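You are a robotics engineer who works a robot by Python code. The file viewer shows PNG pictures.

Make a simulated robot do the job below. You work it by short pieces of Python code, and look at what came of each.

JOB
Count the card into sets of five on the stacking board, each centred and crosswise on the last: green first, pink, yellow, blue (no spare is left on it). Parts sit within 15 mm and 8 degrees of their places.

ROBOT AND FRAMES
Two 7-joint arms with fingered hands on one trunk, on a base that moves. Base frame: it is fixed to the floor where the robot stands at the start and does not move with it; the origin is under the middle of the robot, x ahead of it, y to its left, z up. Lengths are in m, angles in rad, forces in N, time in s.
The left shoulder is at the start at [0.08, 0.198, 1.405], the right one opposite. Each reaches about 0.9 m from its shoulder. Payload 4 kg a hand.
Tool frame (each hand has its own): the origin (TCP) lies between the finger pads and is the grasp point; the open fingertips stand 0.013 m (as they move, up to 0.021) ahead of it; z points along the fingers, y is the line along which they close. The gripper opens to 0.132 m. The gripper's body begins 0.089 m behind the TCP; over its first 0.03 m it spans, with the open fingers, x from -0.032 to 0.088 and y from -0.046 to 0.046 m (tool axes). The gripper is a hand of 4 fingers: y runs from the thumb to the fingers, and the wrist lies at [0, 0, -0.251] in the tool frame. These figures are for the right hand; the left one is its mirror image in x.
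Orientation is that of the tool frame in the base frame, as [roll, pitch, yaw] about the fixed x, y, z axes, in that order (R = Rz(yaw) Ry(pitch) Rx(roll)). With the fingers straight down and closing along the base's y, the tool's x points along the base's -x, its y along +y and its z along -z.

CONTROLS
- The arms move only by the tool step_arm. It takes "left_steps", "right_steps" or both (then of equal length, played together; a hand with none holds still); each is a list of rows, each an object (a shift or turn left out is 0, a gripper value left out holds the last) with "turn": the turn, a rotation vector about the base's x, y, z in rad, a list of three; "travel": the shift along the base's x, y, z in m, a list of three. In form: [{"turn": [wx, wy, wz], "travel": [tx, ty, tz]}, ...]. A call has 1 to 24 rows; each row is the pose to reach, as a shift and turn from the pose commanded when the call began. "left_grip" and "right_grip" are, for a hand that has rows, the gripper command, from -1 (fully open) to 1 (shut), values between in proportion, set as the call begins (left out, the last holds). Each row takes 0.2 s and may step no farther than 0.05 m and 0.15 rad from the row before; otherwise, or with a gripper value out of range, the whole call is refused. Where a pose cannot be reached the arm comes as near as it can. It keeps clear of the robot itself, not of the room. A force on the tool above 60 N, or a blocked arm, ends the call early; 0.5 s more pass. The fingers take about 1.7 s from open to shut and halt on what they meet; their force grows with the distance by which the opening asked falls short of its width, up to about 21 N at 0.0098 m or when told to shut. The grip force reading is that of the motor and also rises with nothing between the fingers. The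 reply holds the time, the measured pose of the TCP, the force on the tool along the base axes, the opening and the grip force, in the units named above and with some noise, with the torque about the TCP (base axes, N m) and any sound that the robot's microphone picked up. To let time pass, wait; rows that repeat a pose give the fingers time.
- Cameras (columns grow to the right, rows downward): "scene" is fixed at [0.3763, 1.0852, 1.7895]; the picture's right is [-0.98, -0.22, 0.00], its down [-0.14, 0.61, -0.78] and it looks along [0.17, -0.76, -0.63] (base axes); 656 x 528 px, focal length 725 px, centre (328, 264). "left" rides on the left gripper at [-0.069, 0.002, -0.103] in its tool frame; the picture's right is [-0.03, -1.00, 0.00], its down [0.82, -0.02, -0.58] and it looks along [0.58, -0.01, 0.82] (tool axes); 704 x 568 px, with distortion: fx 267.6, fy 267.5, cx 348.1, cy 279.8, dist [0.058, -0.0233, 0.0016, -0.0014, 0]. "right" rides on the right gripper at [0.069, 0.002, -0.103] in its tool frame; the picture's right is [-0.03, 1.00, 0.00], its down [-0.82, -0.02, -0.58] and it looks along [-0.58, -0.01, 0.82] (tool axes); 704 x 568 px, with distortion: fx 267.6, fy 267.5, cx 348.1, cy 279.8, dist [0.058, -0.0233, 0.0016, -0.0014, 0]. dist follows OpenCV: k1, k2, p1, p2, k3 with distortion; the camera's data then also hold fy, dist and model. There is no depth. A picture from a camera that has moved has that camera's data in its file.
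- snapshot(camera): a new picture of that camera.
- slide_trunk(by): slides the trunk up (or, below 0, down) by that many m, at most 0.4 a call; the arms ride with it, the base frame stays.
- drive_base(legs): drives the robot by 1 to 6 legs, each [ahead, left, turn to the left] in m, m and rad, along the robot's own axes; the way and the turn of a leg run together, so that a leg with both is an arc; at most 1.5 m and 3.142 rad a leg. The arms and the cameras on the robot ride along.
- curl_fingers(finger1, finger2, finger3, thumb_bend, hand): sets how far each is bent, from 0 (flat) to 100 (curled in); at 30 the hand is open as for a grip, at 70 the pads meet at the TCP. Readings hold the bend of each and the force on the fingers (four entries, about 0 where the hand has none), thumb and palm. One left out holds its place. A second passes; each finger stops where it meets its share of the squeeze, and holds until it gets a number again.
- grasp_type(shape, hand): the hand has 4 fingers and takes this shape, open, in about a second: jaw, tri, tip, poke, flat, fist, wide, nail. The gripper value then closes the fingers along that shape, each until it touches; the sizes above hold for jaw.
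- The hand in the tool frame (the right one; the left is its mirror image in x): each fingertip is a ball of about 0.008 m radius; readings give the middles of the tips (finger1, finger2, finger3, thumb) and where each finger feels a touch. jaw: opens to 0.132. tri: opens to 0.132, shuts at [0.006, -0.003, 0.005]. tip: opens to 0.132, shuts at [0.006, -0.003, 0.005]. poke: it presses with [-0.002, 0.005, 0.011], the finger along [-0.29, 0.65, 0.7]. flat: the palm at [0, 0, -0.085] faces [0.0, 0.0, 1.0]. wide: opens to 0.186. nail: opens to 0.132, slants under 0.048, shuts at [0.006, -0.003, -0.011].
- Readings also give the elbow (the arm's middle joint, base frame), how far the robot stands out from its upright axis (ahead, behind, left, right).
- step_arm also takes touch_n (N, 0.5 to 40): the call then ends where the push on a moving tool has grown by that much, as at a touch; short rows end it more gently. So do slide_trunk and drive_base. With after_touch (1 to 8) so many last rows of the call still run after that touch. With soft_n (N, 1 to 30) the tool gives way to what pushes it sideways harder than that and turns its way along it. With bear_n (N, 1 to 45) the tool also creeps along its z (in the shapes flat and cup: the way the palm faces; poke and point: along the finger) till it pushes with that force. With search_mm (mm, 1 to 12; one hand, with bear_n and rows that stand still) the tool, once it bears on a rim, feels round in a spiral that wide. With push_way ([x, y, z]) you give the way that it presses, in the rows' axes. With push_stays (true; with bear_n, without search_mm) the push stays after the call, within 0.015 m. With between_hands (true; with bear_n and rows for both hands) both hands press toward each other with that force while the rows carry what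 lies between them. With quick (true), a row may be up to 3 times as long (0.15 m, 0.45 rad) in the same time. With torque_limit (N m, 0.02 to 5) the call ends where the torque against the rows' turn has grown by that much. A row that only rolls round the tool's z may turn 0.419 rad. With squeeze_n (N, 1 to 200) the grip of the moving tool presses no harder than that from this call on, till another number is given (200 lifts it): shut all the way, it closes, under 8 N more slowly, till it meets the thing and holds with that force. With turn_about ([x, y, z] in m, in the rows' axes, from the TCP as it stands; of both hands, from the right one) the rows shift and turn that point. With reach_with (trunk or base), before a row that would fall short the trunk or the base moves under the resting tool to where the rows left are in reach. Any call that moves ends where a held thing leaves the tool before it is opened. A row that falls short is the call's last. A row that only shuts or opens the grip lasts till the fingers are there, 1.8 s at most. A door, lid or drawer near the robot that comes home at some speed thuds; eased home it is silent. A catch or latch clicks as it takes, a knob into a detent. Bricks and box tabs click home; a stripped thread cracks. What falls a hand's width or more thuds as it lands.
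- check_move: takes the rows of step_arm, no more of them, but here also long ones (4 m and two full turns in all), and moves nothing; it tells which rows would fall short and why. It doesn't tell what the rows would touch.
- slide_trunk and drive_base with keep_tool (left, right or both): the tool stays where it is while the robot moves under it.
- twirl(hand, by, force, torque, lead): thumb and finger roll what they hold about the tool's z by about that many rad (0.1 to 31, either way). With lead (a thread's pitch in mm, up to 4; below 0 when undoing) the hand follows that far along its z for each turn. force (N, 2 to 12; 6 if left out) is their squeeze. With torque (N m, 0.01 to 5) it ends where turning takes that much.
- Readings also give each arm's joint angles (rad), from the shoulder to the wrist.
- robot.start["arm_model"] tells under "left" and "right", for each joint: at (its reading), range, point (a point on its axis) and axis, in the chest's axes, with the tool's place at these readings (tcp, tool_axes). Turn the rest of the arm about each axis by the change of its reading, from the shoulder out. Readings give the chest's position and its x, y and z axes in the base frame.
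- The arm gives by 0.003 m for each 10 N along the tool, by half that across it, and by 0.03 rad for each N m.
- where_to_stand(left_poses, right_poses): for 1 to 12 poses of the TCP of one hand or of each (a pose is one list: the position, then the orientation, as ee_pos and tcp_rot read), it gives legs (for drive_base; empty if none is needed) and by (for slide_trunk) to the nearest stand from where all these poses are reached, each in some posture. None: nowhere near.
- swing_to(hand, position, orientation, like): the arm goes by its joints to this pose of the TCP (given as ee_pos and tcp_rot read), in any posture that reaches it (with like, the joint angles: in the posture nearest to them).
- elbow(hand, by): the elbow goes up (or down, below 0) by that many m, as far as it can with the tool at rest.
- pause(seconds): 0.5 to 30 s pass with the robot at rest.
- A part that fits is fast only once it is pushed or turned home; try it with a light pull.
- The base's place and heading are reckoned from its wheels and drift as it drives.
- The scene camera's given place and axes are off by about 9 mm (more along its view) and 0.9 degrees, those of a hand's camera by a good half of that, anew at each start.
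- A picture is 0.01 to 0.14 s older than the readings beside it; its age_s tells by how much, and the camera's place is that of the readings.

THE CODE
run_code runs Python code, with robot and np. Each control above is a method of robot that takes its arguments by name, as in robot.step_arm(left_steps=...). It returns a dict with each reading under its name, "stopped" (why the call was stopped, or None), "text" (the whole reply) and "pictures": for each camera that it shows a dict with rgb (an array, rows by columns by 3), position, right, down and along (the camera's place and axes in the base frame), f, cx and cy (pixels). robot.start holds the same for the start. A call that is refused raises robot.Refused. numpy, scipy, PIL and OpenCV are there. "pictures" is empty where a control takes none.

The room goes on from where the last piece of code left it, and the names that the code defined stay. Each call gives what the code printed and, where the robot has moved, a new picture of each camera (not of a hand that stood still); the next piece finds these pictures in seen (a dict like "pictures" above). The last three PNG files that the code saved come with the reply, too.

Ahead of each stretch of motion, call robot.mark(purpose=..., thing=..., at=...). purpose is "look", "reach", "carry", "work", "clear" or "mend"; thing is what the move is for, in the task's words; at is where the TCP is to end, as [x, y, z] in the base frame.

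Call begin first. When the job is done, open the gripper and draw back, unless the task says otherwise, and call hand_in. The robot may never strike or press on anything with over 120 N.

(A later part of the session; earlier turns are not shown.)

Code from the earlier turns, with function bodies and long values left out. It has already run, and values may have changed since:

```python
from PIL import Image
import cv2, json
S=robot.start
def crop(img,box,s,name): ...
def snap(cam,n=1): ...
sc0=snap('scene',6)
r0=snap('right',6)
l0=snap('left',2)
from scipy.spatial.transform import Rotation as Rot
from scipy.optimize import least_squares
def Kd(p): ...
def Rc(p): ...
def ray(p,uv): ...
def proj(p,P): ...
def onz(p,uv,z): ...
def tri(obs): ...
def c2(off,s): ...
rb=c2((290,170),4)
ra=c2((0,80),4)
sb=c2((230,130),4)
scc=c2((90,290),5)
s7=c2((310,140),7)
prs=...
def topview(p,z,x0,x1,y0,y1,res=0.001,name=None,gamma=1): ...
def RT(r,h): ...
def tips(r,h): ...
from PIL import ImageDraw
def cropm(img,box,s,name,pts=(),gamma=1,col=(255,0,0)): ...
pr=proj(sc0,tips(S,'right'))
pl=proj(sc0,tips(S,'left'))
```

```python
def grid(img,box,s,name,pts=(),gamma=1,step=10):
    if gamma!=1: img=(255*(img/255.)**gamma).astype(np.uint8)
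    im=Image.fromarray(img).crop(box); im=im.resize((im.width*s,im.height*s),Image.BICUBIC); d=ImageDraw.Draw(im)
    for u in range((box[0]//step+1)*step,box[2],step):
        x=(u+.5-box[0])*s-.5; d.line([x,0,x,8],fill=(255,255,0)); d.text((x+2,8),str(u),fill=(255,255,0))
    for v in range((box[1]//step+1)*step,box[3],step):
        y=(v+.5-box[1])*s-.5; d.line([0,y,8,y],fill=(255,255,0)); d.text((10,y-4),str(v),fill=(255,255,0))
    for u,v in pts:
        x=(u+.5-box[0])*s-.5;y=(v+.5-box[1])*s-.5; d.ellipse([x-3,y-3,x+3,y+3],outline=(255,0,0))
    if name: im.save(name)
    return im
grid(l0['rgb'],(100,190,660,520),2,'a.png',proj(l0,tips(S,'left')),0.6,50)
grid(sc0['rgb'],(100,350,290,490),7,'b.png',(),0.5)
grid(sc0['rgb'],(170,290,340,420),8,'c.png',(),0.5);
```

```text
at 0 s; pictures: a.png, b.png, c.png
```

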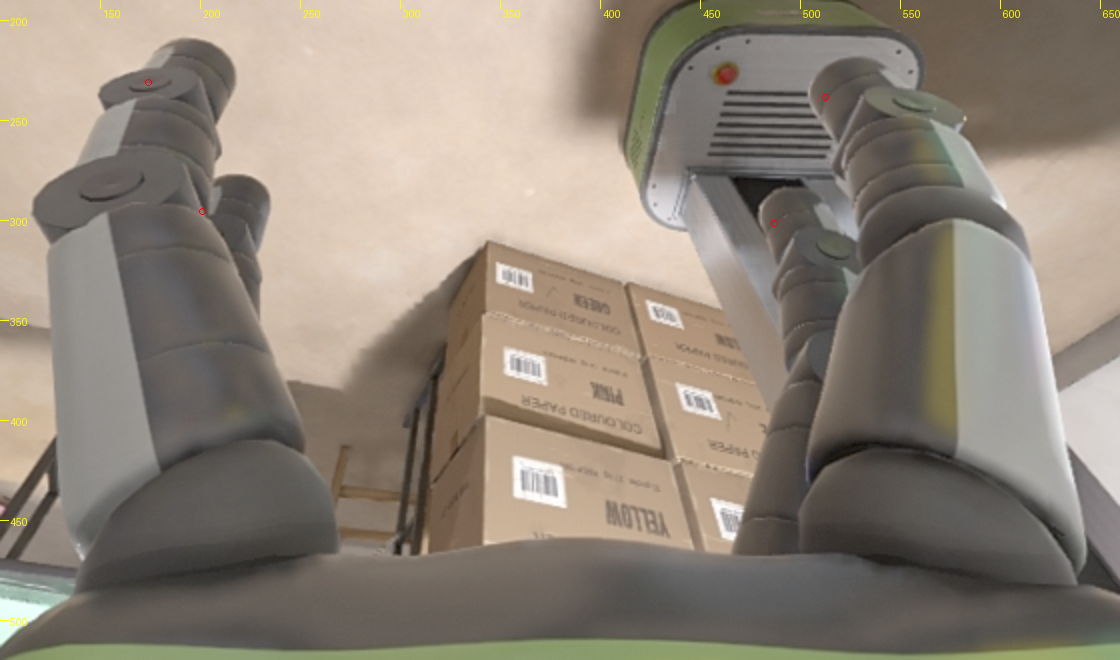

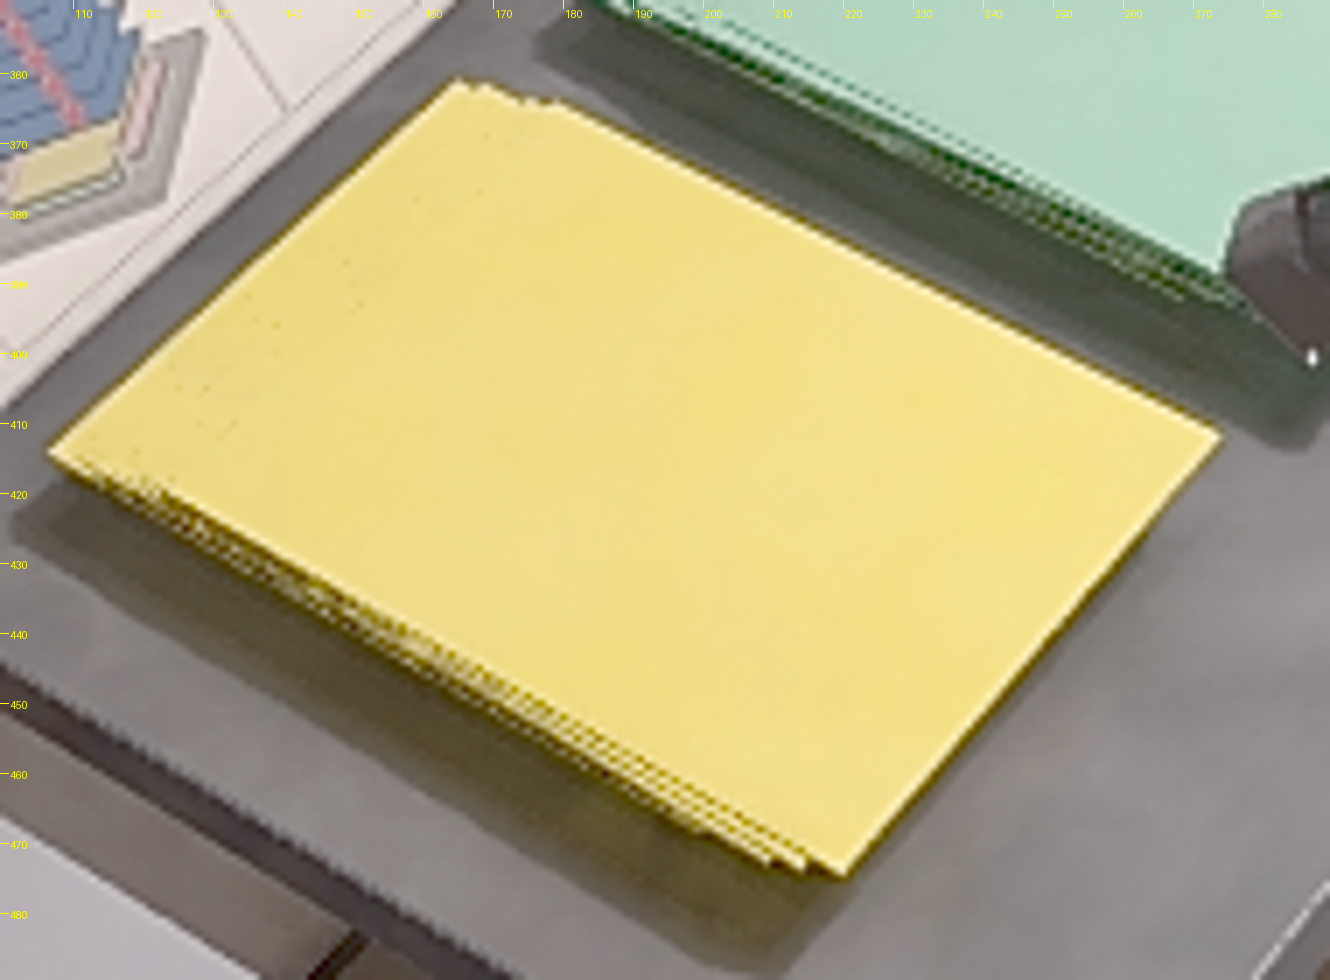

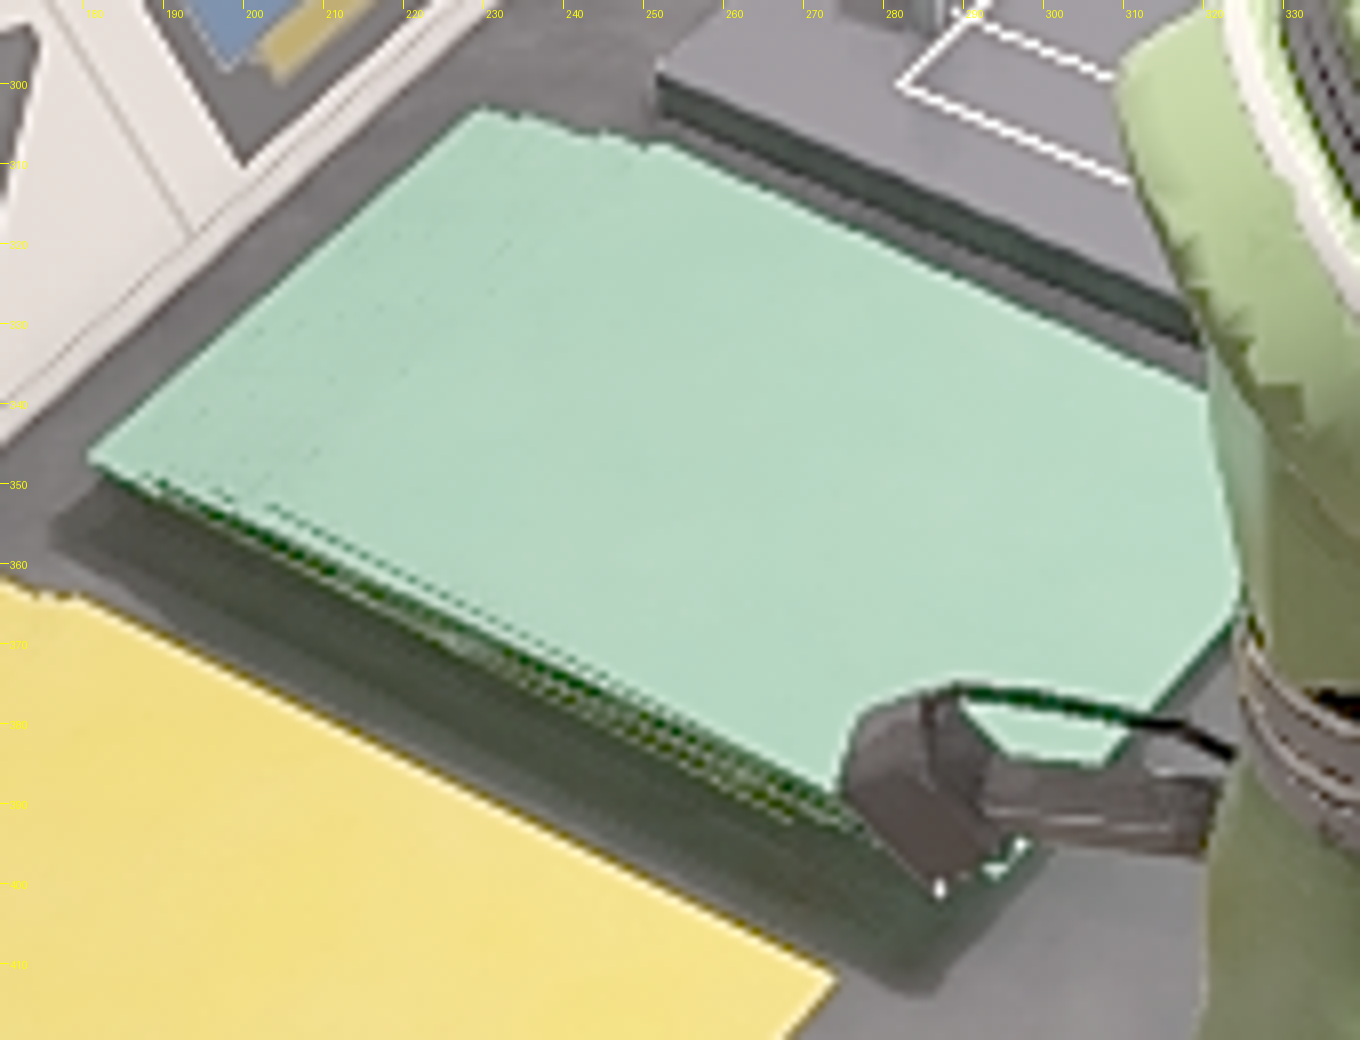

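```python
grid(r0['rgb'],(300,185,560,385),5,'a.png',(),1)
grid(sc0['rgb'],(240,220,440,330),7,'b.png',(),0.7)
im=Image.new('RGB',(1400,900))
im.paste(grid(r0['rgb'],(80,165,220,315),5,None,(),0.5),(0,0)); im.paste(grid(r0['rgb'],(485,160,625,310),5,None,(),0.5),(700,0)); im.save('c.png')
```

```text
at 0 s; pictures: a.png, b.png, c.png
```

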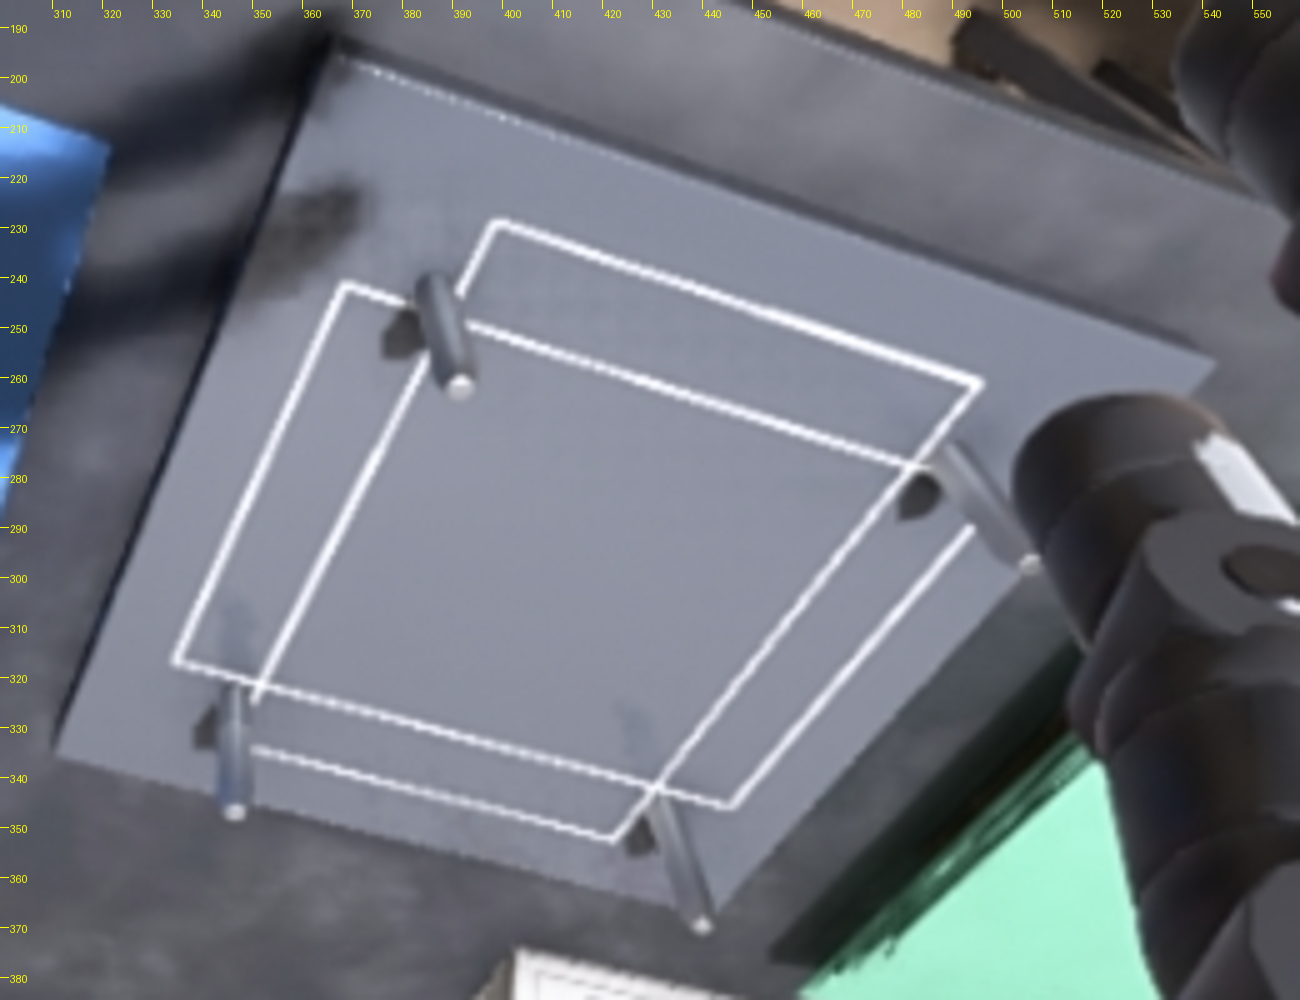

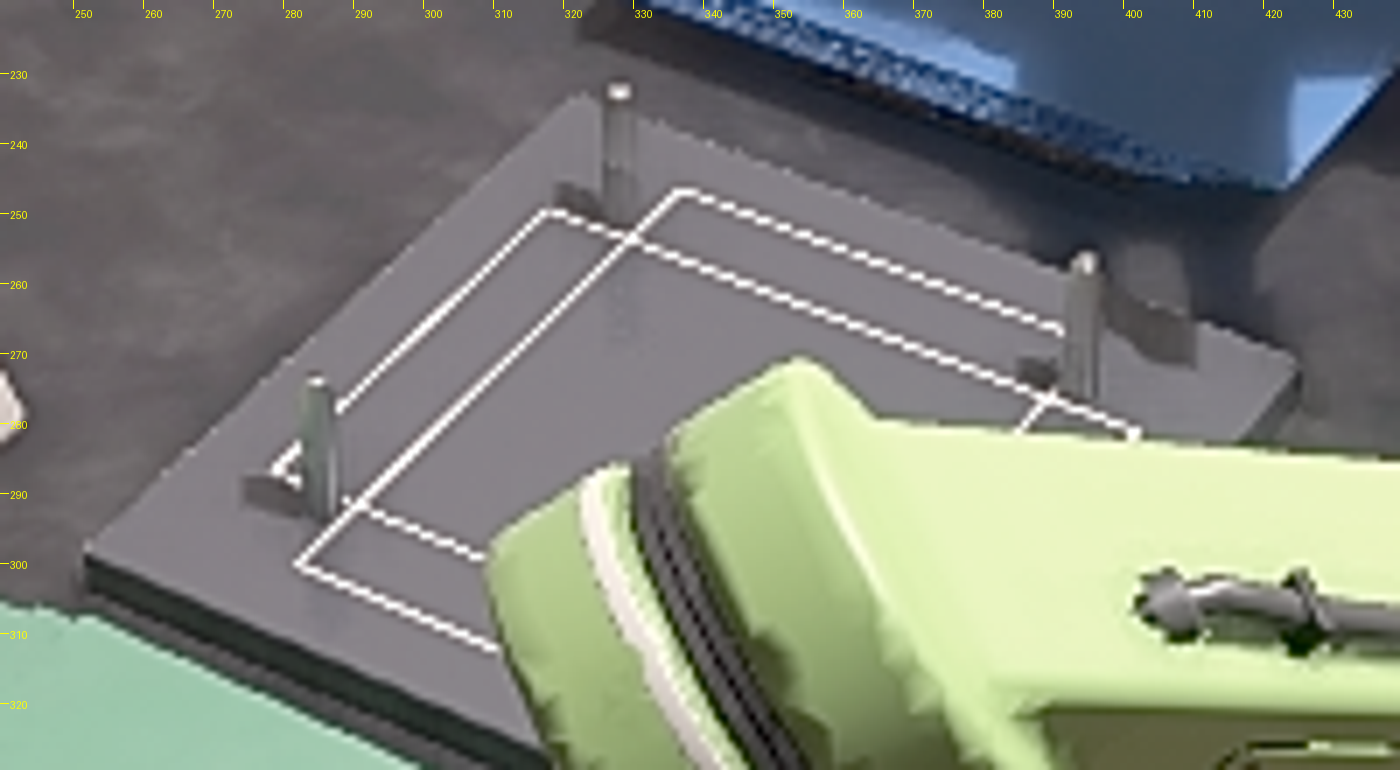

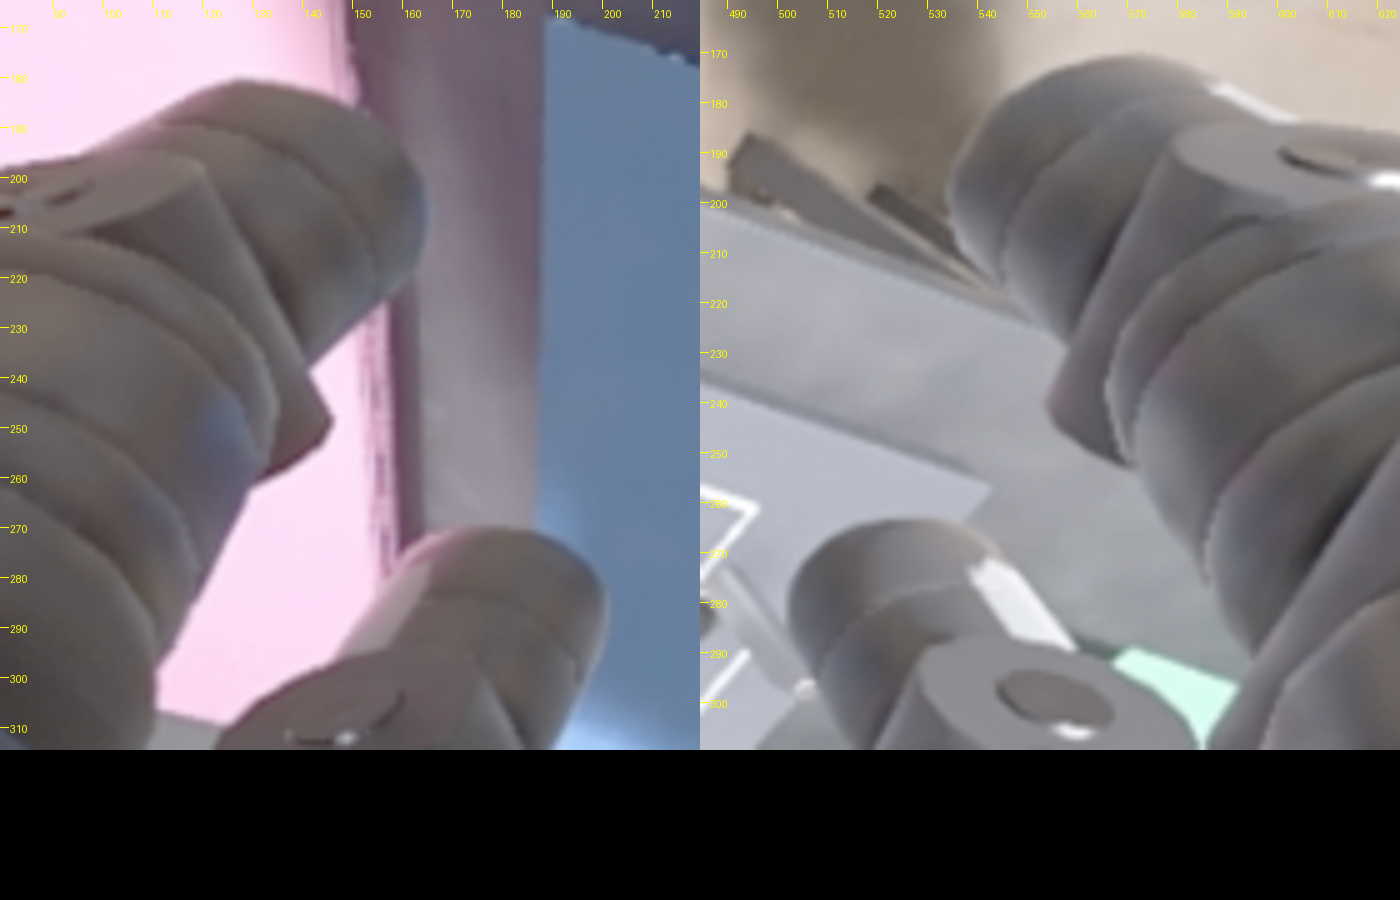

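```python
def corr(p,c):
    q=dict(p); R=Rc(p); q['position']=np.array(p['position'])+R@c[:3]; R2=R@Rot.from_rotvec(c[3:]).as_matrix()
    q['right'],q['down'],q['along']=R2.T; return q
ra5=c2((300,185),5); sb7=c2((240,220),7)
# board frame: u away from robot, v to left. entries: (kind,su,sv)
def bpt(B,k):
    x,y,z,yaw,L,W,Sd,pg,ph=B; kind,su,sv=k
    u,v,h={'A':(L/2,W/2,0),'B':(W/2,L/2,0),'X':(W/2,W/2,0),'C':(Sd/2,Sd/2,0),'P':(pg,pg,ph)}[kind]
    u*=su;v*=sv; c,s=np.cos(yaw),np.sin(yaw); return np.array([x+c*u-s*v,y+s*u+c*v,z+h])
obsR={('A',-1,-1):ra5(496,222),('A',-1,1):ra5(980,383),('A',1,1):ra5(612,840),('B',-1,-1):ra5(345,285),('B',1,-1):ra5(176,661),('B',1,1):ra5(732,806),
('X',1,-1):ra5(260,684),('X',1,1):ra5(657,788),('X',-1,1):ra5(912,466),('C',-1,-1):ra5(338,54),('C',-1,1):ra5(1218,363),('C',1,-1):ra5(54,754),
('P',-1,-1):ra5(460,386),('P',1,-1):ra5(235,811),('P',1,1):ra5(702,925),('P',-1,1):ra5(1030,564)}
obsS={('A',1,-1):sb7(547,211),('A',1,1):sb7(273,470),('A',-1,-1):sb7(1139,433),('B',1,-1):sb7(681,190),('B',1,1):sb7(298,565),('X',1,-1):sb7(632,239),('X',1,1):sb7(360,505),('X',-1,-1):sb7(1047,399),
('C',1,-1):sb7(581,92),('C',-1,-1):sb7(1301,362),('C',1,1):sb7(82,551),('P',1,-1):sb7(619,91),('P',-1,-1):sb7(1086,260),('P',1,1):sb7(317,381)}
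tipR=np.array([[565,196],[527,284],[176,291],[134,206]]); tipL=np.array([[197.5,229],[218,294],[497,299],[525,239]])
tipN=np.array([[0.018,0.074,0.005],[-0.018,0.074,0.005],[-0.018,-0.074,0.005],[0.018,-0.074,0.005]])
def ntips(r,h):
    R,t=RT(r,h); T=tipN*np.array([-1 if h=='left' else 1,1,1]); return T@R.T+t
print(proj(r0,ntips(S,'right')),proj(l0,ntips(S,'left')))
def res(x):
    cs,cr,cl,B=x[:6],x[6:12],x[12:18],x[18:]
    ps,pr,pl=corr(sc0,cs),corr(r0,cr),corr(l0,cl); o=[]
    o+=list(((proj(pr,np.array([bpt(B,k) for k in obsR]))-np.array(list(obsR.values())))/0.4).ravel())
    o+=list(((proj(ps,np.array([bpt(B,k) for k in obsS]))-np.array(list(obsS.values())))/0.4).ravel())
    o+=list(((proj(pr,ntips(S,'right'))-tipR)/3).ravel()); o+=list(((proj(pl,ntips(S,'left'))-tipL)/3).ravel())
    o+=list(((proj(ps,ntips(S,'right')[:2])-[[473.3,192.5],[453.3,191.5]])/1.5).ravel()); o+=list(((proj(ps,ntips(S,'left')[:2])-[[324.2,511.5],[354,517]])/1.5).ravel())
    o+=list(cs/[.007,.007,.018,.012,.012,.012])+list(cr/[.005,.005,.015,.008,.008,.008])+list(cl/[.005,.005,.015,.008,.008,.008])
    return np.array(o)
f=least_squares(res,np.r_[np.zeros(18),0.56,-0.04,0.83,-0.36,0.21,0.15,0.26,0.085,0.045])
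print(f.x[:6],f.x[6:12],f.x[12:18],f.x[18:],sep='\n'); print(f.cost,np.round(f.fun,1))
print(np.sqrt(np.diag(np.linalg.inv(f.jac.T@f.jac))))
CAL={'scene':f.x[:6],'right':f.x[6:12],'left':f.x[12:18]}; B=f.x[18:]
```

```text
[[515.2547 225.5481]
 [491.2963 290.8359]
 [205.4842 295.905 ]
 [178.2222 232.2979]] [[174.4362 230.838 ]
 [199.5717 296.0245]
 [487.6255 301.298 ]
 [514.4425 238.3962]]
[ 0.0061 -0.0035 -0.0176  0.0043  0.007   0.0256]
[-0.0006  0.0033  0.0256 -0.0086 -0.0017  0.0001]
[-0.0067  0.0009 -0.0042 -0.0002 -0.0023 -0.0021]
[ 0.5888 -0.0529  0.8165 -0.3686  0.2131  0.1511  0.2666  0.0826  0.0511]
21.551002231337847 [ 1.  -0.8 -0.5 -0.1  0.7  0.1  0.5 -0.6  0.2  0.2 -0.5  0.7  1.4 -0.1 -0.9 -0.4 -0.2  0.  -1.7 -0.4 -0.7  1.1  0.3  0.6  0.2  0.1  0.2 -0.3  0.3  0.   0.1
  0.1  0.4 -0.5 -0.1  0.3 -0.1  0.1  0.2  0.1 -0.3 -0.1 -0.8  0.6 -0.9  0.4  0.5  0.  -1.8  0.4  1.3 -0.9  1.2 -1.   0.6  0.5  0.4  0.8 -0.6 -1.   0.4  0.6
 -0.1 -0.3 -0.3 -0.5 -0.5  0.4 -0.2  0.5 -0.1 -0.2 -0.   0.1 -0.1 -0.3 -0.4  1.2 -0.   0.6  0.2  0.1 -0.  -0.2  0.9 -0.5 -1.   0.4  0.6  2.1 -0.1  0.7  1.7
 -1.1 -0.2  0.  -1.3  0.2 -0.3 -0.  -0.3 -0.3]
[0.0029 0.0042 0.0046 0.0031 0.0022 0.0029 0.0007 0.0006 0.0007 0.0026 0.003  0.0029 0.0015 0.0012 0.0012 0.0078 0.0077 0.0062 0.0012 0.001  0.0015 0.0034
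 0.0008 0.0006 0.0009 0.0003 0.0005]
at 0 s; pictures: none, as the robot has not moved
```

```python
def C(p,cam): return corr(p,CAL[cam])
def Rz(a): return Rot.from_euler('z',a).as_matrix()
def toB(P): return (np.array(P)-[B[0],B[1],0])@Rz(B[3])
def frB(Q): return np.array(Q)@Rz(B[3]).T+[B[0],B[1],0]
scC,rC=C(sc0,'scene'),C(r0,'right')
for k,(a,b) in prs.items():
    X,e=tri([(scC,a),(rC,b)]); print(k,toB(X),e)
y7=c2((100,350),7); g8=c2((170,290),8)
for z in (0.83,0.84,0.85):
    print(z,'yellow',[toB(onz(scC,y7(*q),z))[:2] for q in [(846,877),(1224,434),(560,102),(160,487),(47,452),(457,79)]])
    print(z,'green',[toB(onz(scC,g8(*q),z))[:2] for q in [(665,146),(268,506),(88,457),(483,108),(1000,878),(1235,610)]])
    print(z,'pink',[toB(onz(scC,s7(*q),z))[:2] for q in [(1050,461),(1225,262),(387,278),(588,100)]])
# table edge
print('board foot',[toB(onz(scC,sb7(84,585),z)) for z in (0.8,0.805,0.81)])
print('edge',[toB(onz(scC,q,0.805)) for q in [(322,437),(280,489),(0,439),(515,193),(318,132)]],[toB(onz(rC,q,0.805)) for q in [(477,185),(540,215),(200,78)]])
def topB(p,z,u0,u1,v0,v1,res=0.001,name=None,gamma=1,step=0.05):
    q=dict(p); q['position']=toB(p['position']); R=Rz(B[3]).T@Rc(p); q['right'],q['down'],q['along']=R.T
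    im=Image.fromarray(topview(q,z,u0,u1,v0,v1,res,None,gamma)); d=ImageDraw.Draw(im)
    for u in np.arange(np.ceil(u0/step)*step,u1,step): y=(u1-u)/res; d.line([0,y,10,y],fill=(255,0,0)); d.text((12,y-4),'%.3f'%u,fill=(255,0,0))
    for v in np.arange(np.ceil(v0/step)*step,v1,step): x=(v1-v)/res; d.line([x,0,x,10],fill=(255,0,0)); d.text((x-12,12),'%.3f'%v,fill=(255,0,0))
    if name: im.save(name)
    return im
topB(scC,0.84,-0.3,0.3,-0.7,0.7,0.001,'a.png',0.6); topB(rC,0.84,-0.3,0.3,-0.7,0.7,0.001,'b.png',0.6);
```

```text
board far right [ 0.1307 -0.1328  0.8176] [0.0002, 0.0002]
board near right [-0.1324 -0.1324  0.816 ] [0.0017, 0.0017]
B far right [ 0.0751 -0.1068  0.8167] [0.0002, 0.0002]
A far right [ 0.1067 -0.077   0.8157] [0.001, 0.001]
A far left [0.1063 0.075  0.8171] [0.0002, 0.0002]
B far left [0.0757 0.1069 0.8164] [0.0, 0.0]
A near right [-0.1062 -0.0755  0.8168] [0.0001, 0.0001]
peg far right [ 0.0829 -0.0826  0.8681] [0.0001, 0.0001]
peg near right [-0.0823 -0.0825  0.8673] [0.0001, 0.0001]
peg far left [0.0827 0.083  0.867 ] [0.0004, 0.0004]
blue near right [-0.1011 -0.3268  0.8391] [0.0008, 0.0008]
blue near left [-0.1018 -0.1796  0.8398] [0.0005, 0.0005]
blue far left [ 0.1541 -0.1773  0.8277] [0.0002, 0.0002]
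blue far right [ 0.1577 -0.3272  0.8261] [0.0006, 0.0006]
pink near left [-0.1025 -0.3676  0.8402] [0.0001, 0.0001]
green far right [0.1531 0.1797 0.8276] [0.0002, 0.0002]
0.83 yellow [array([-0.0927,  0.5102]), array([-0.0903,  0.3612]), array([0.1242, 0.3627]), array([0.1209, 0.5116]), array([0.1525, 0.5184]), array([0.1531, 0.3708])]
0.83 green [array([0.1031, 0.1681]), array([0.1061, 0.3175]), array([0.153 , 0.3275]), array([0.1511, 0.1808]), array([-0.1041,  0.3204]), array([-0.1045,  0.2263])]
0.83 pink [array([-0.0972, -0.3819]), array([-0.0974, -0.5314]), array([ 0.1549, -0.3664]), array([ 0.1537, -0.5152])]
0.84 yellow [array([-0.0981,  0.5152]), array([-0.0957,  0.3677]), array([0.1165, 0.3692]), array([0.1133, 0.5165]), array([0.1446, 0.5233]), array([0.1452, 0.3772])]
0.84 green [array([0.0957, 0.1766]), array([0.0987, 0.3244]), array([0.1451, 0.3343]), array([0.1432, 0.1891]), array([-0.1094,  0.3273]), array([-0.1098,  0.2342])]
0.84 pink [array([-0.1025, -0.3678]), array([-0.1028, -0.5158]), array([ 0.147 , -0.3525]), array([ 0.1458, -0.4997])]
0.85 yellow [array([-0.1035,  0.5201]), array([-0.1011,  0.3741]), array([0.1089, 0.3756]), array([0.1057, 0.5214]), array([0.1367, 0.5281]), array([0.1372, 0.3836])]
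0.85 green [array([0.0882, 0.185 ]), array([0.0912, 0.3313]), array([0.1372, 0.3411]), array([0.1353, 0.1975]), array([-0.1147,  0.3342]), array([-0.1151,  0.2421])]
0.85 pink [array([-0.1079, -0.3537]), array([-0.1081, -0.5001]), array([ 0.139 , -0.3385]), array([ 0.1378, -0.4842])]
board foot [array([0.1362, 0.1323, 0.8   ]), array([0.1324, 0.1366, 0.805 ]), array([0.1286, 0.1409, 0.81  ])]
edge [array([-0.1779,  0.3472,  0.805 ]), array([-0.1767,  0.4683,  0.805 ]), array([0.2876, 0.6415, 0.805 ]), array([-0.1785, -0.5394,  0.805 ]), array([ 0.4178, -0.5517,  0.805 ])] [array([-0.1869, -0.007 ,  0.805 ]), array([-0.1808,  0.0934,  0.805 ]), array([-0.1814, -0.3316,  0.805 ])]
at 0 s; pictures: a.png, b.png
```

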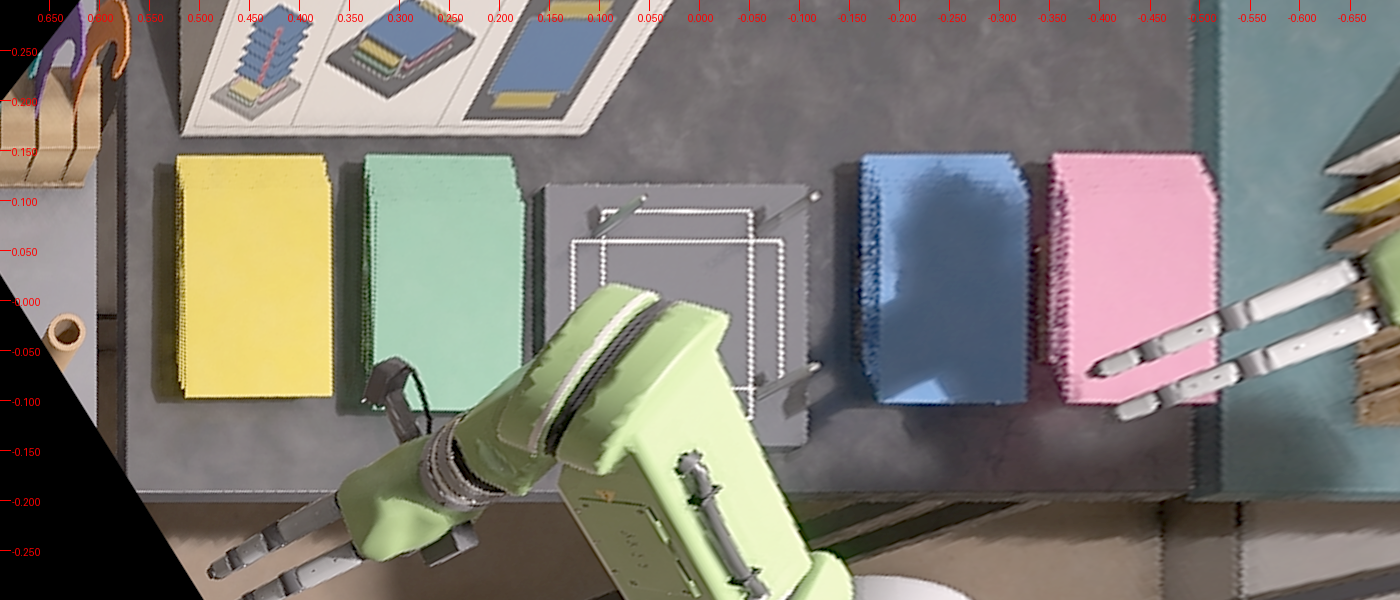

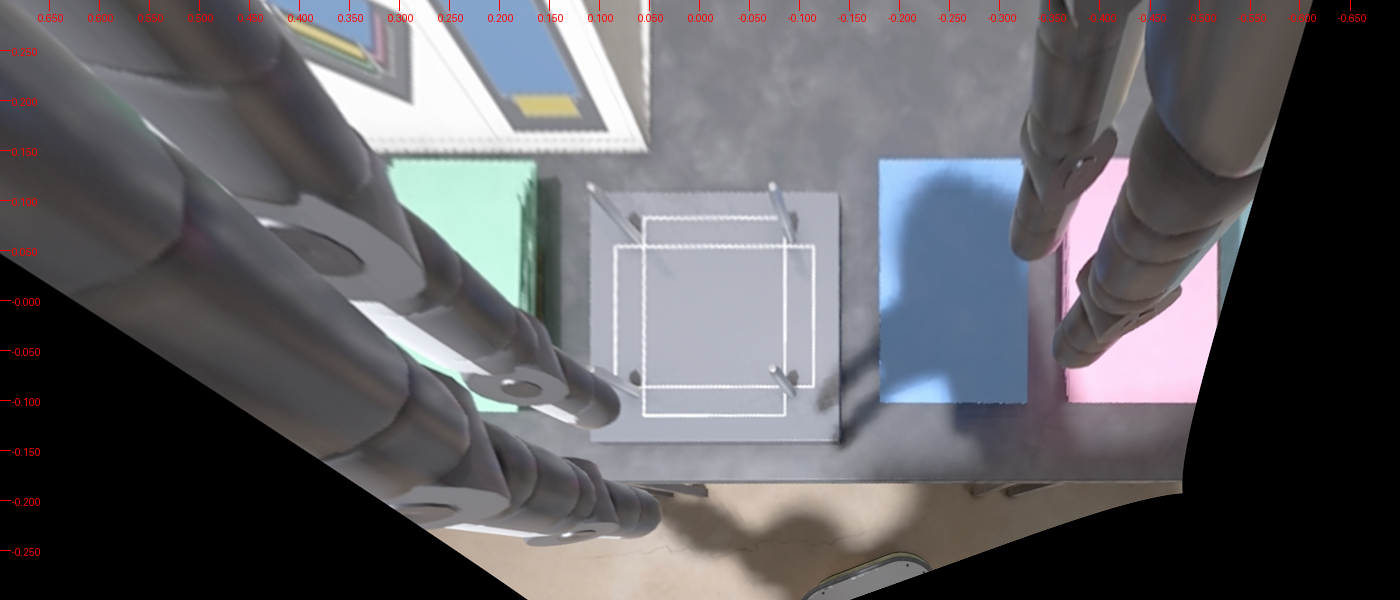

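```python
AM=S['arm_model']
def fk(h,q):
    m=AM[h]; R=np.eye(3); t=np.zeros(3)
    for i in range(7):
        a=np.array(m['axis'][i]);a=a/np.linalg.norm(a); p=np.array(m['point'][i]); Ri=Rot.from_rotvec(a*(q[i]-m['at'][i])).as_matrix()
        t=R@(p-Ri@p)+t; R=R@Ri
    return R@np.array(m['tool_axes']).T, R@np.array(m['tcp'])+t
def ik(h,R,t,q0):
    lo,hi=np.array(AM[h]['range']).T
    def r(q):
        R1,t1=fk(h,q); return np.r_[(t1-t)*10,Rot.from_matrix(R1@R.T).as_rotvec(),0.002*(q-q0)]
    f=least_squares(r,np.clip(q0,lo+.021,hi-.021),bounds=(lo+.02,hi-.02)); return f.x,np.linalg.norm(f.fun[:6])
Rdown=np.diag([-1.,1,-1])
for ub in (-0.52,-0.48):
  for dz in (0,-0.08):
    print(ub,dz)
    for h,lst in (('left',[(0,0.253,np.pi),(0,0.443,np.pi),(0,0,np.pi)]),('right',[(0,-0.253,0),(0,-0.443,0),(0,0,np.pi/2),(0,0,-np.pi/2)])):
        q0=np.array(AM[h]['at']); 
        if h=='left': q0[6]-=np.pi
        for u,v,yw in lst:
            for z in (0.82,0.92):
                q,e=ik(h,Rz(yw)@Rdown,np.array([u-ub,v,z-1.405-dz]),q0); print(h,(u,v,round(yw,2),z),np.round(q,2),round(e,3))
def eul(R): return list(Rot.from_matrix(R).as_euler('xyz'))
LP=[list(frB([0,v,z]))+eul(Rz(B[3]+np.pi)@Rdown) for v in (0,0.253,0.443) for z in (0.82,0.92)]
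RP=[list(frB([0,v,z]))+eul(Rz(B[3]+yw)@Rdown) for v,yw in ((0,np.pi/2),(-0.253,0),(-0.443,0)) for z in (0.82,0.92)]
print(robot.where_to_stand(left_poses=LP,right_poses=RP)['text'])
```

```text
-0.52 0
left (0, 0.253, 3.14, 0.82) [0.13 0.25 0.14 1.2  2.51 1.94 0.81] 0.0
left (0, 0.253, 3.14, 0.92) [0.13 0.22 0.24 1.43 2.21 2.43 0.51] 0.0
left (0, 0.443, 3.14, 0.82) [0.51 0.53 0.05 0.88 2.6  1.76 0.52] 0.0
left (0, 0.443, 3.14, 0.92) [0.51 0.44 0.2  1.15 2.34 2.24 0.26] 0.0
left (0, 0, 3.14, 0.82) [-0.42  0.42  0.07  1.03  2.56  1.84  1.41] 0.0
left (0, 0, 3.14, 0.92) [-0.42  0.38  0.17  1.29  2.28  2.33  1.13] 0.0
right (0, -0.253, 0, 0.82) [0.12 0.04 0.67 0.77 2.58 1.79 0.89] 0.0
right (0, -0.253, 0, 0.92) [ 0.12 -0.06  0.91  0.9   2.38  2.18  0.69] 0.0
right (0, -0.443, 0, 0.82) [0.51 0.39 0.42 0.58 2.64 1.67 0.56] 0.0
right (0, -0.443, 0, 0.92) [0.5  0.24 0.73 0.71 2.44 2.06 0.37] 0.0
right (0, 0, 1.57, 0.82) [-0.42  0.25  0.55  0.61  2.62  1.71 -0.1 ] 0.0
right (0, 0, 1.57, 0.92) [-0.42  0.11  0.85  0.72  2.44  2.08 -0.28] 0.0
right (0, 0, -1.57, 0.82) [-0.42  0.43  0.07  1.02  2.56  1.84  2.98] 0.0
right (0, 0, -1.57, 0.92) [-0.42  0.18  0.63  0.93  2.37  2.18  2.8 ] 0.0
-0.52 -0.08
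left (0, 0.253, 3.14, 0.82) [0.13 0.22 0.22 1.39 2.28 2.33 0.58] 0.0
left (0, 0.253, 3.14, 0.92) [0.13 0.1  0.65 1.3  1.86 2.84 0.17] 0.0
left (0, 0.443, 3.14, 0.82) [0.51 0.45 0.17 1.11 2.4  2.15 0.32] 0.0
left (0, 0.443, 3.14, 0.92) [ 0.51  0.44  0.31  1.24  2.02  2.67 -0.06] 0.0
left (0, 0, 3.14, 0.82) [-0.42  0.37  0.16  1.25  2.35  2.23  1.19] 0.0
left (0, 0, 3.14, 0.92) [-0.42  0.39  0.27  1.39  1.87  2.84  0.71] 0.0
right (0, -0.253, 0, 0.82) [ 0.12 -0.05  0.86  0.88  2.42  2.1   0.73] 0.0
right (0, -0.253, 0, 0.92) [ 0.12 -0.08  1.08  0.93  2.15  2.5   0.46] 0.0
right (0, -0.443, 0, 0.82) [0.51 0.25 0.68 0.69 2.49 1.99 0.41] 0.0
right (0, -0.443, 0, 0.92) [0.5  0.21 0.91 0.74 2.26 2.36 0.18] 0.0
right (0, 0, 1.57, 0.82) [-0.42  0.13  0.8   0.71  2.48  2.01 -0.24] 0.0
right (0, 0, 1.57, 0.92) [-0.42  0.08  1.06  0.71  2.26  2.35 -0.45] 0.0
right (0, 0, -1.57, 0.82) [-0.42  0.19  0.61  0.9   2.43  2.09  2.85] 0.0
right (0, 0, -1.57, 0.92) [-0.42  0.23  0.64  1.11  2.06  2.62  2.48] 0.0
-0.48 0
left (0, 0.253, 3.14, 0.82) [0.14 0.11 0.17 1.36 2.48 2.01 0.77] 0.0
left (0, 0.253, 3.14, 0.92) [0.14 0.09 0.26 1.58 2.13 2.53 0.42] 0.0
left (0, 0.443, 3.14, 0.82) [0.55 0.36 0.12 1.07 2.54 1.87 0.42] 0.0
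left (0, 0.443, 3.14, 0.92) [0.55 0.3  0.25 1.3  2.26 2.35 0.14] 0.0
left (0, 0, 3.14, 0.82) [-0.45  0.27  0.12  1.2   2.51  1.94  1.4 ] 0.0
left (0, 0, 3.14, 0.92) [-0.45  0.25  0.19  1.45  2.2   2.44  1.09] 0.0
right (0, -0.253, 0, 0.82) [ 0.13 -0.15  0.78  0.88  2.56  1.83  0.86] 0.0
right (0, -0.253, 0, 0.92) [ 0.13 -0.25  1.01  1.02  2.35  2.22  0.65] 0.0
right (0, -0.443, 0, 0.82) [0.55 0.17 0.59 0.68 2.6  1.74 0.49] 0.0
right (0, -0.443, 0, 0.92) [0.55 0.05 0.86 0.8  2.41 2.12 0.29] 0.0
right (0, 0, 1.57, 0.82) [-0.46  0.05  0.7   0.71  2.59  1.77 -0.09] 0.0
right (0, 0, 1.57, 0.92) [-0.46 -0.08  0.98  0.81  2.41  2.13 -0.27] 0.0
right (0, 0, -1.57, 0.82) [-0.46  0.23  0.22  1.12  2.52  1.92  2.98] 0.0
right (0, 0, -1.57, 0.92) [-0.46  0.02  0.71  1.07  2.32  2.26  2.78] 0.0
-0.48 -0.08
left (0, 0.253, 3.14, 0.82) [0.14 0.09 0.24 1.55 2.22 2.41 0.51] 0.0
left (0, 0.253, 3.14, 0.92) [ 0.14 -0.13  0.88  1.3   1.86  2.84  0.15] 0.0
left (0, 0.443, 3.14, 0.82) [0.55 0.3  0.22 1.27 2.33 2.25 0.21] 0.0
left (0, 0.443, 3.14, 0.92) [ 0.55  0.28  0.44  1.33  1.88  2.83 -0.24] 0.0
left (0, 0, 3.14, 0.82) [-0.45  0.25  0.18  1.41  2.28  2.33  1.16] 0.0
left (0, 0, 3.14, 0.92) [-0.45  0.12  0.64  1.3   1.87  2.84  0.75] 0.0
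right (0, -0.253, 0, 0.82) [ 0.13 -0.24  0.97  1.    2.4   2.14  0.7 ] 0.0
right (0, -0.253, 0, 0.92) [ 0.13 -0.28  1.2   1.03  2.12  2.55  0.41] 0.0
right (0, -0.443, 0, 0.82) [0.55 0.06 0.82 0.78 2.45 2.05 0.34] 0.0
right (0, -0.443, 0, 0.92) [0.55 0.03 1.05 0.81 2.21 2.42 0.1 ] 0.0
right (0, 0, 1.57, 0.82) [-0.46 -0.06  0.93  0.8   2.45  2.06 -0.23] 0.0
right (0, 0, 1.57, 0.92) [-0.46 -0.11  1.21  0.78  2.23  2.4  -0.45] 0.0
right (0, 0, -1.57, 0.82) [-0.46  0.02  0.69  1.03  2.38  2.17  2.84] 0.0
right (0, 0, -1.57, 0.92) [-0.46  0.12  0.63  1.3   1.86  2.84  2.32] 0.0
legs: [[0.225, 0.0, 0.0], [0.0, 0.0, -0.262]]
by: -0.1
at 0 s; pictures: scene
```

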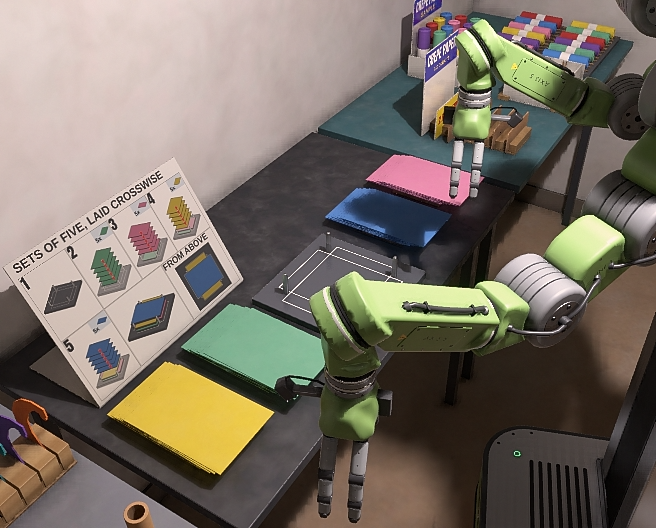

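```python
LOG=[]
def show(r,hs=('left','right')):
    print('t',r['clock'],'stopped',r['stopped'])
    for h in hs:
        R,t=RT(r,h); print(h,'B',toB(t),'rot',np.round(Rot.from_matrix(Rz(B[3]).T@R@Rdown.T).as_rotvec(),3),'F',r[h+'_contact_force'],'gap',r[h+'_finger_gap'],'gf',r[h+'_gripper_force'],'ff',r[h+'_finger forces'])
    ex=[l for l in r['text'].split('\n') if not l.startswith(('left_','right_','clock','trunk','robot x','stands','chest'))]
    print(ex)
x0,y0,h0=S['robot x, y, heading']; tgt=frB([-0.50,0,0]); th=B[3]-h0
d=Rz(-h0)@(tgt-[x0,y0,0]); w=Rz(-th/2)@d*(th/2)/np.sin(th/2); print(w,th)
robot.mark(purpose='reach',thing='green card',at=[float(a) for a in frB([-0.03,0.54,1.03])])
r=robot.drive_base(legs=[[float(w[0]),float(w[1]),float(th)]]); show(r); print(r['robot x, y, heading'],toB(r['robot x, y, heading'][:2]+[0]),r['chest position'])
```

```text
[0.1031 0.1524 0.    ] -0.3735863538855241
t 2.2 stopped None
left B [-0.0304  0.5433  1.0288] rot [-0.004  0.003 -0.004] F [-0.4, -0.5, 0.8] gap 0.1319 gf 0.1 ff [0.1, 0.1, 0.0, 0.0, 0.0, 0.0]
right B [-0.1375 -0.1418  1.0617] rot [-0.004  0.004 -0.002] F [-0.6, -0.5, 0.3] gap 0.1319 gf 0.0 ff [0.1, 0.0, 0.0, 0.0, 0.0, 0.0]
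[]
[0.1254, 0.1334, -0.375] [-0.4994  0.0069  0.    ] [0.1316, 0.1329, 1.4038]
at 2 s; pictures: scene, right, left
```

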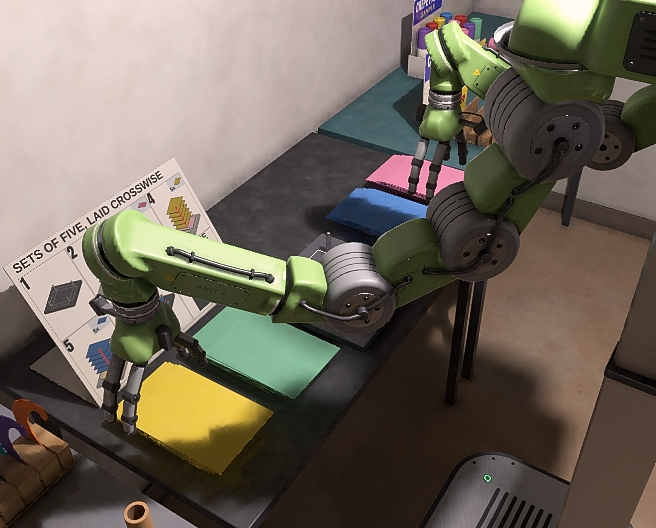

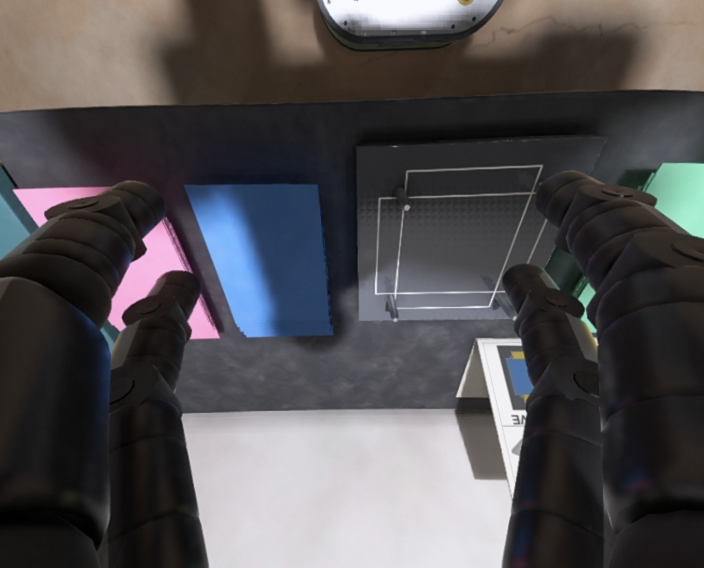

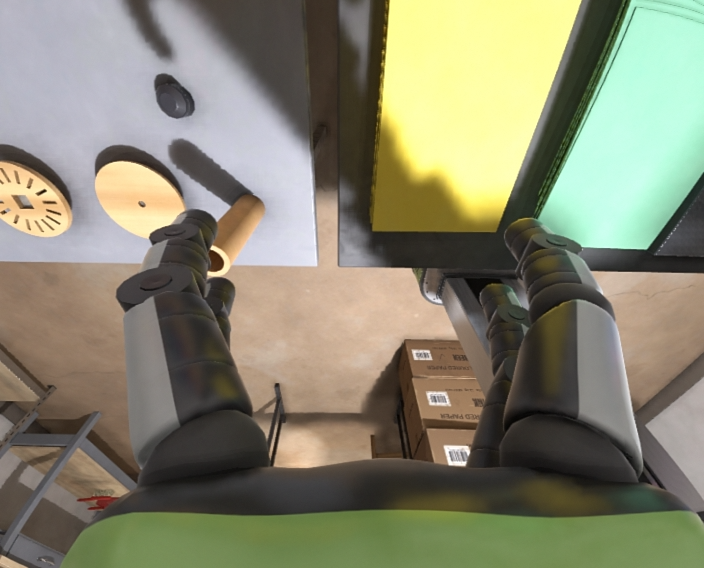

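```python
def snapr(cam,n=4):
    ims=[];ps=[];Rs=[];rr=[]
    for i in range(n):
        r=robot.snapshot(camera=cam); p=r['pictures'][cam]; ims.append(p['rgb'].astype(float)); ps.append(p['position']); Rs.append(Rc(p)); rr.append(r)
    p=dict(p); p['rgb']=np.clip(np.mean(ims,0),0,255).astype(np.uint8); p['position']=np.mean(ps,0)
    R=Rot.from_matrix(np.array(Rs)).mean().as_matrix(); p['right'],p['down'],p['along']=R.T; p['cam']=cam; p['reads']=[{k:v for k,v in r.items() if k not in('pictures','text')} for r in rr]
    return p
sc1=snapr('scene');r1=snapr('right');l1=snapr('left')
print(list(l1['reads'][0].keys())); print([q.get('left_ee_pos') for q in l1['reads']])
grid(sc1['rgb'],(60,200,360,480),4,'a.png',(),0.7,20)
grid(l1['rgb'],(480,0,704,280),5,'b.png',(),1.3,20)
grid(r1['rgb'],(340,120,620,350),5,'c.png',(),0.7,20);
```

```text
['stopped', 'taken']
[None, None, None, None]
at 2 s; pictures: a.png, b.png, c.png
```

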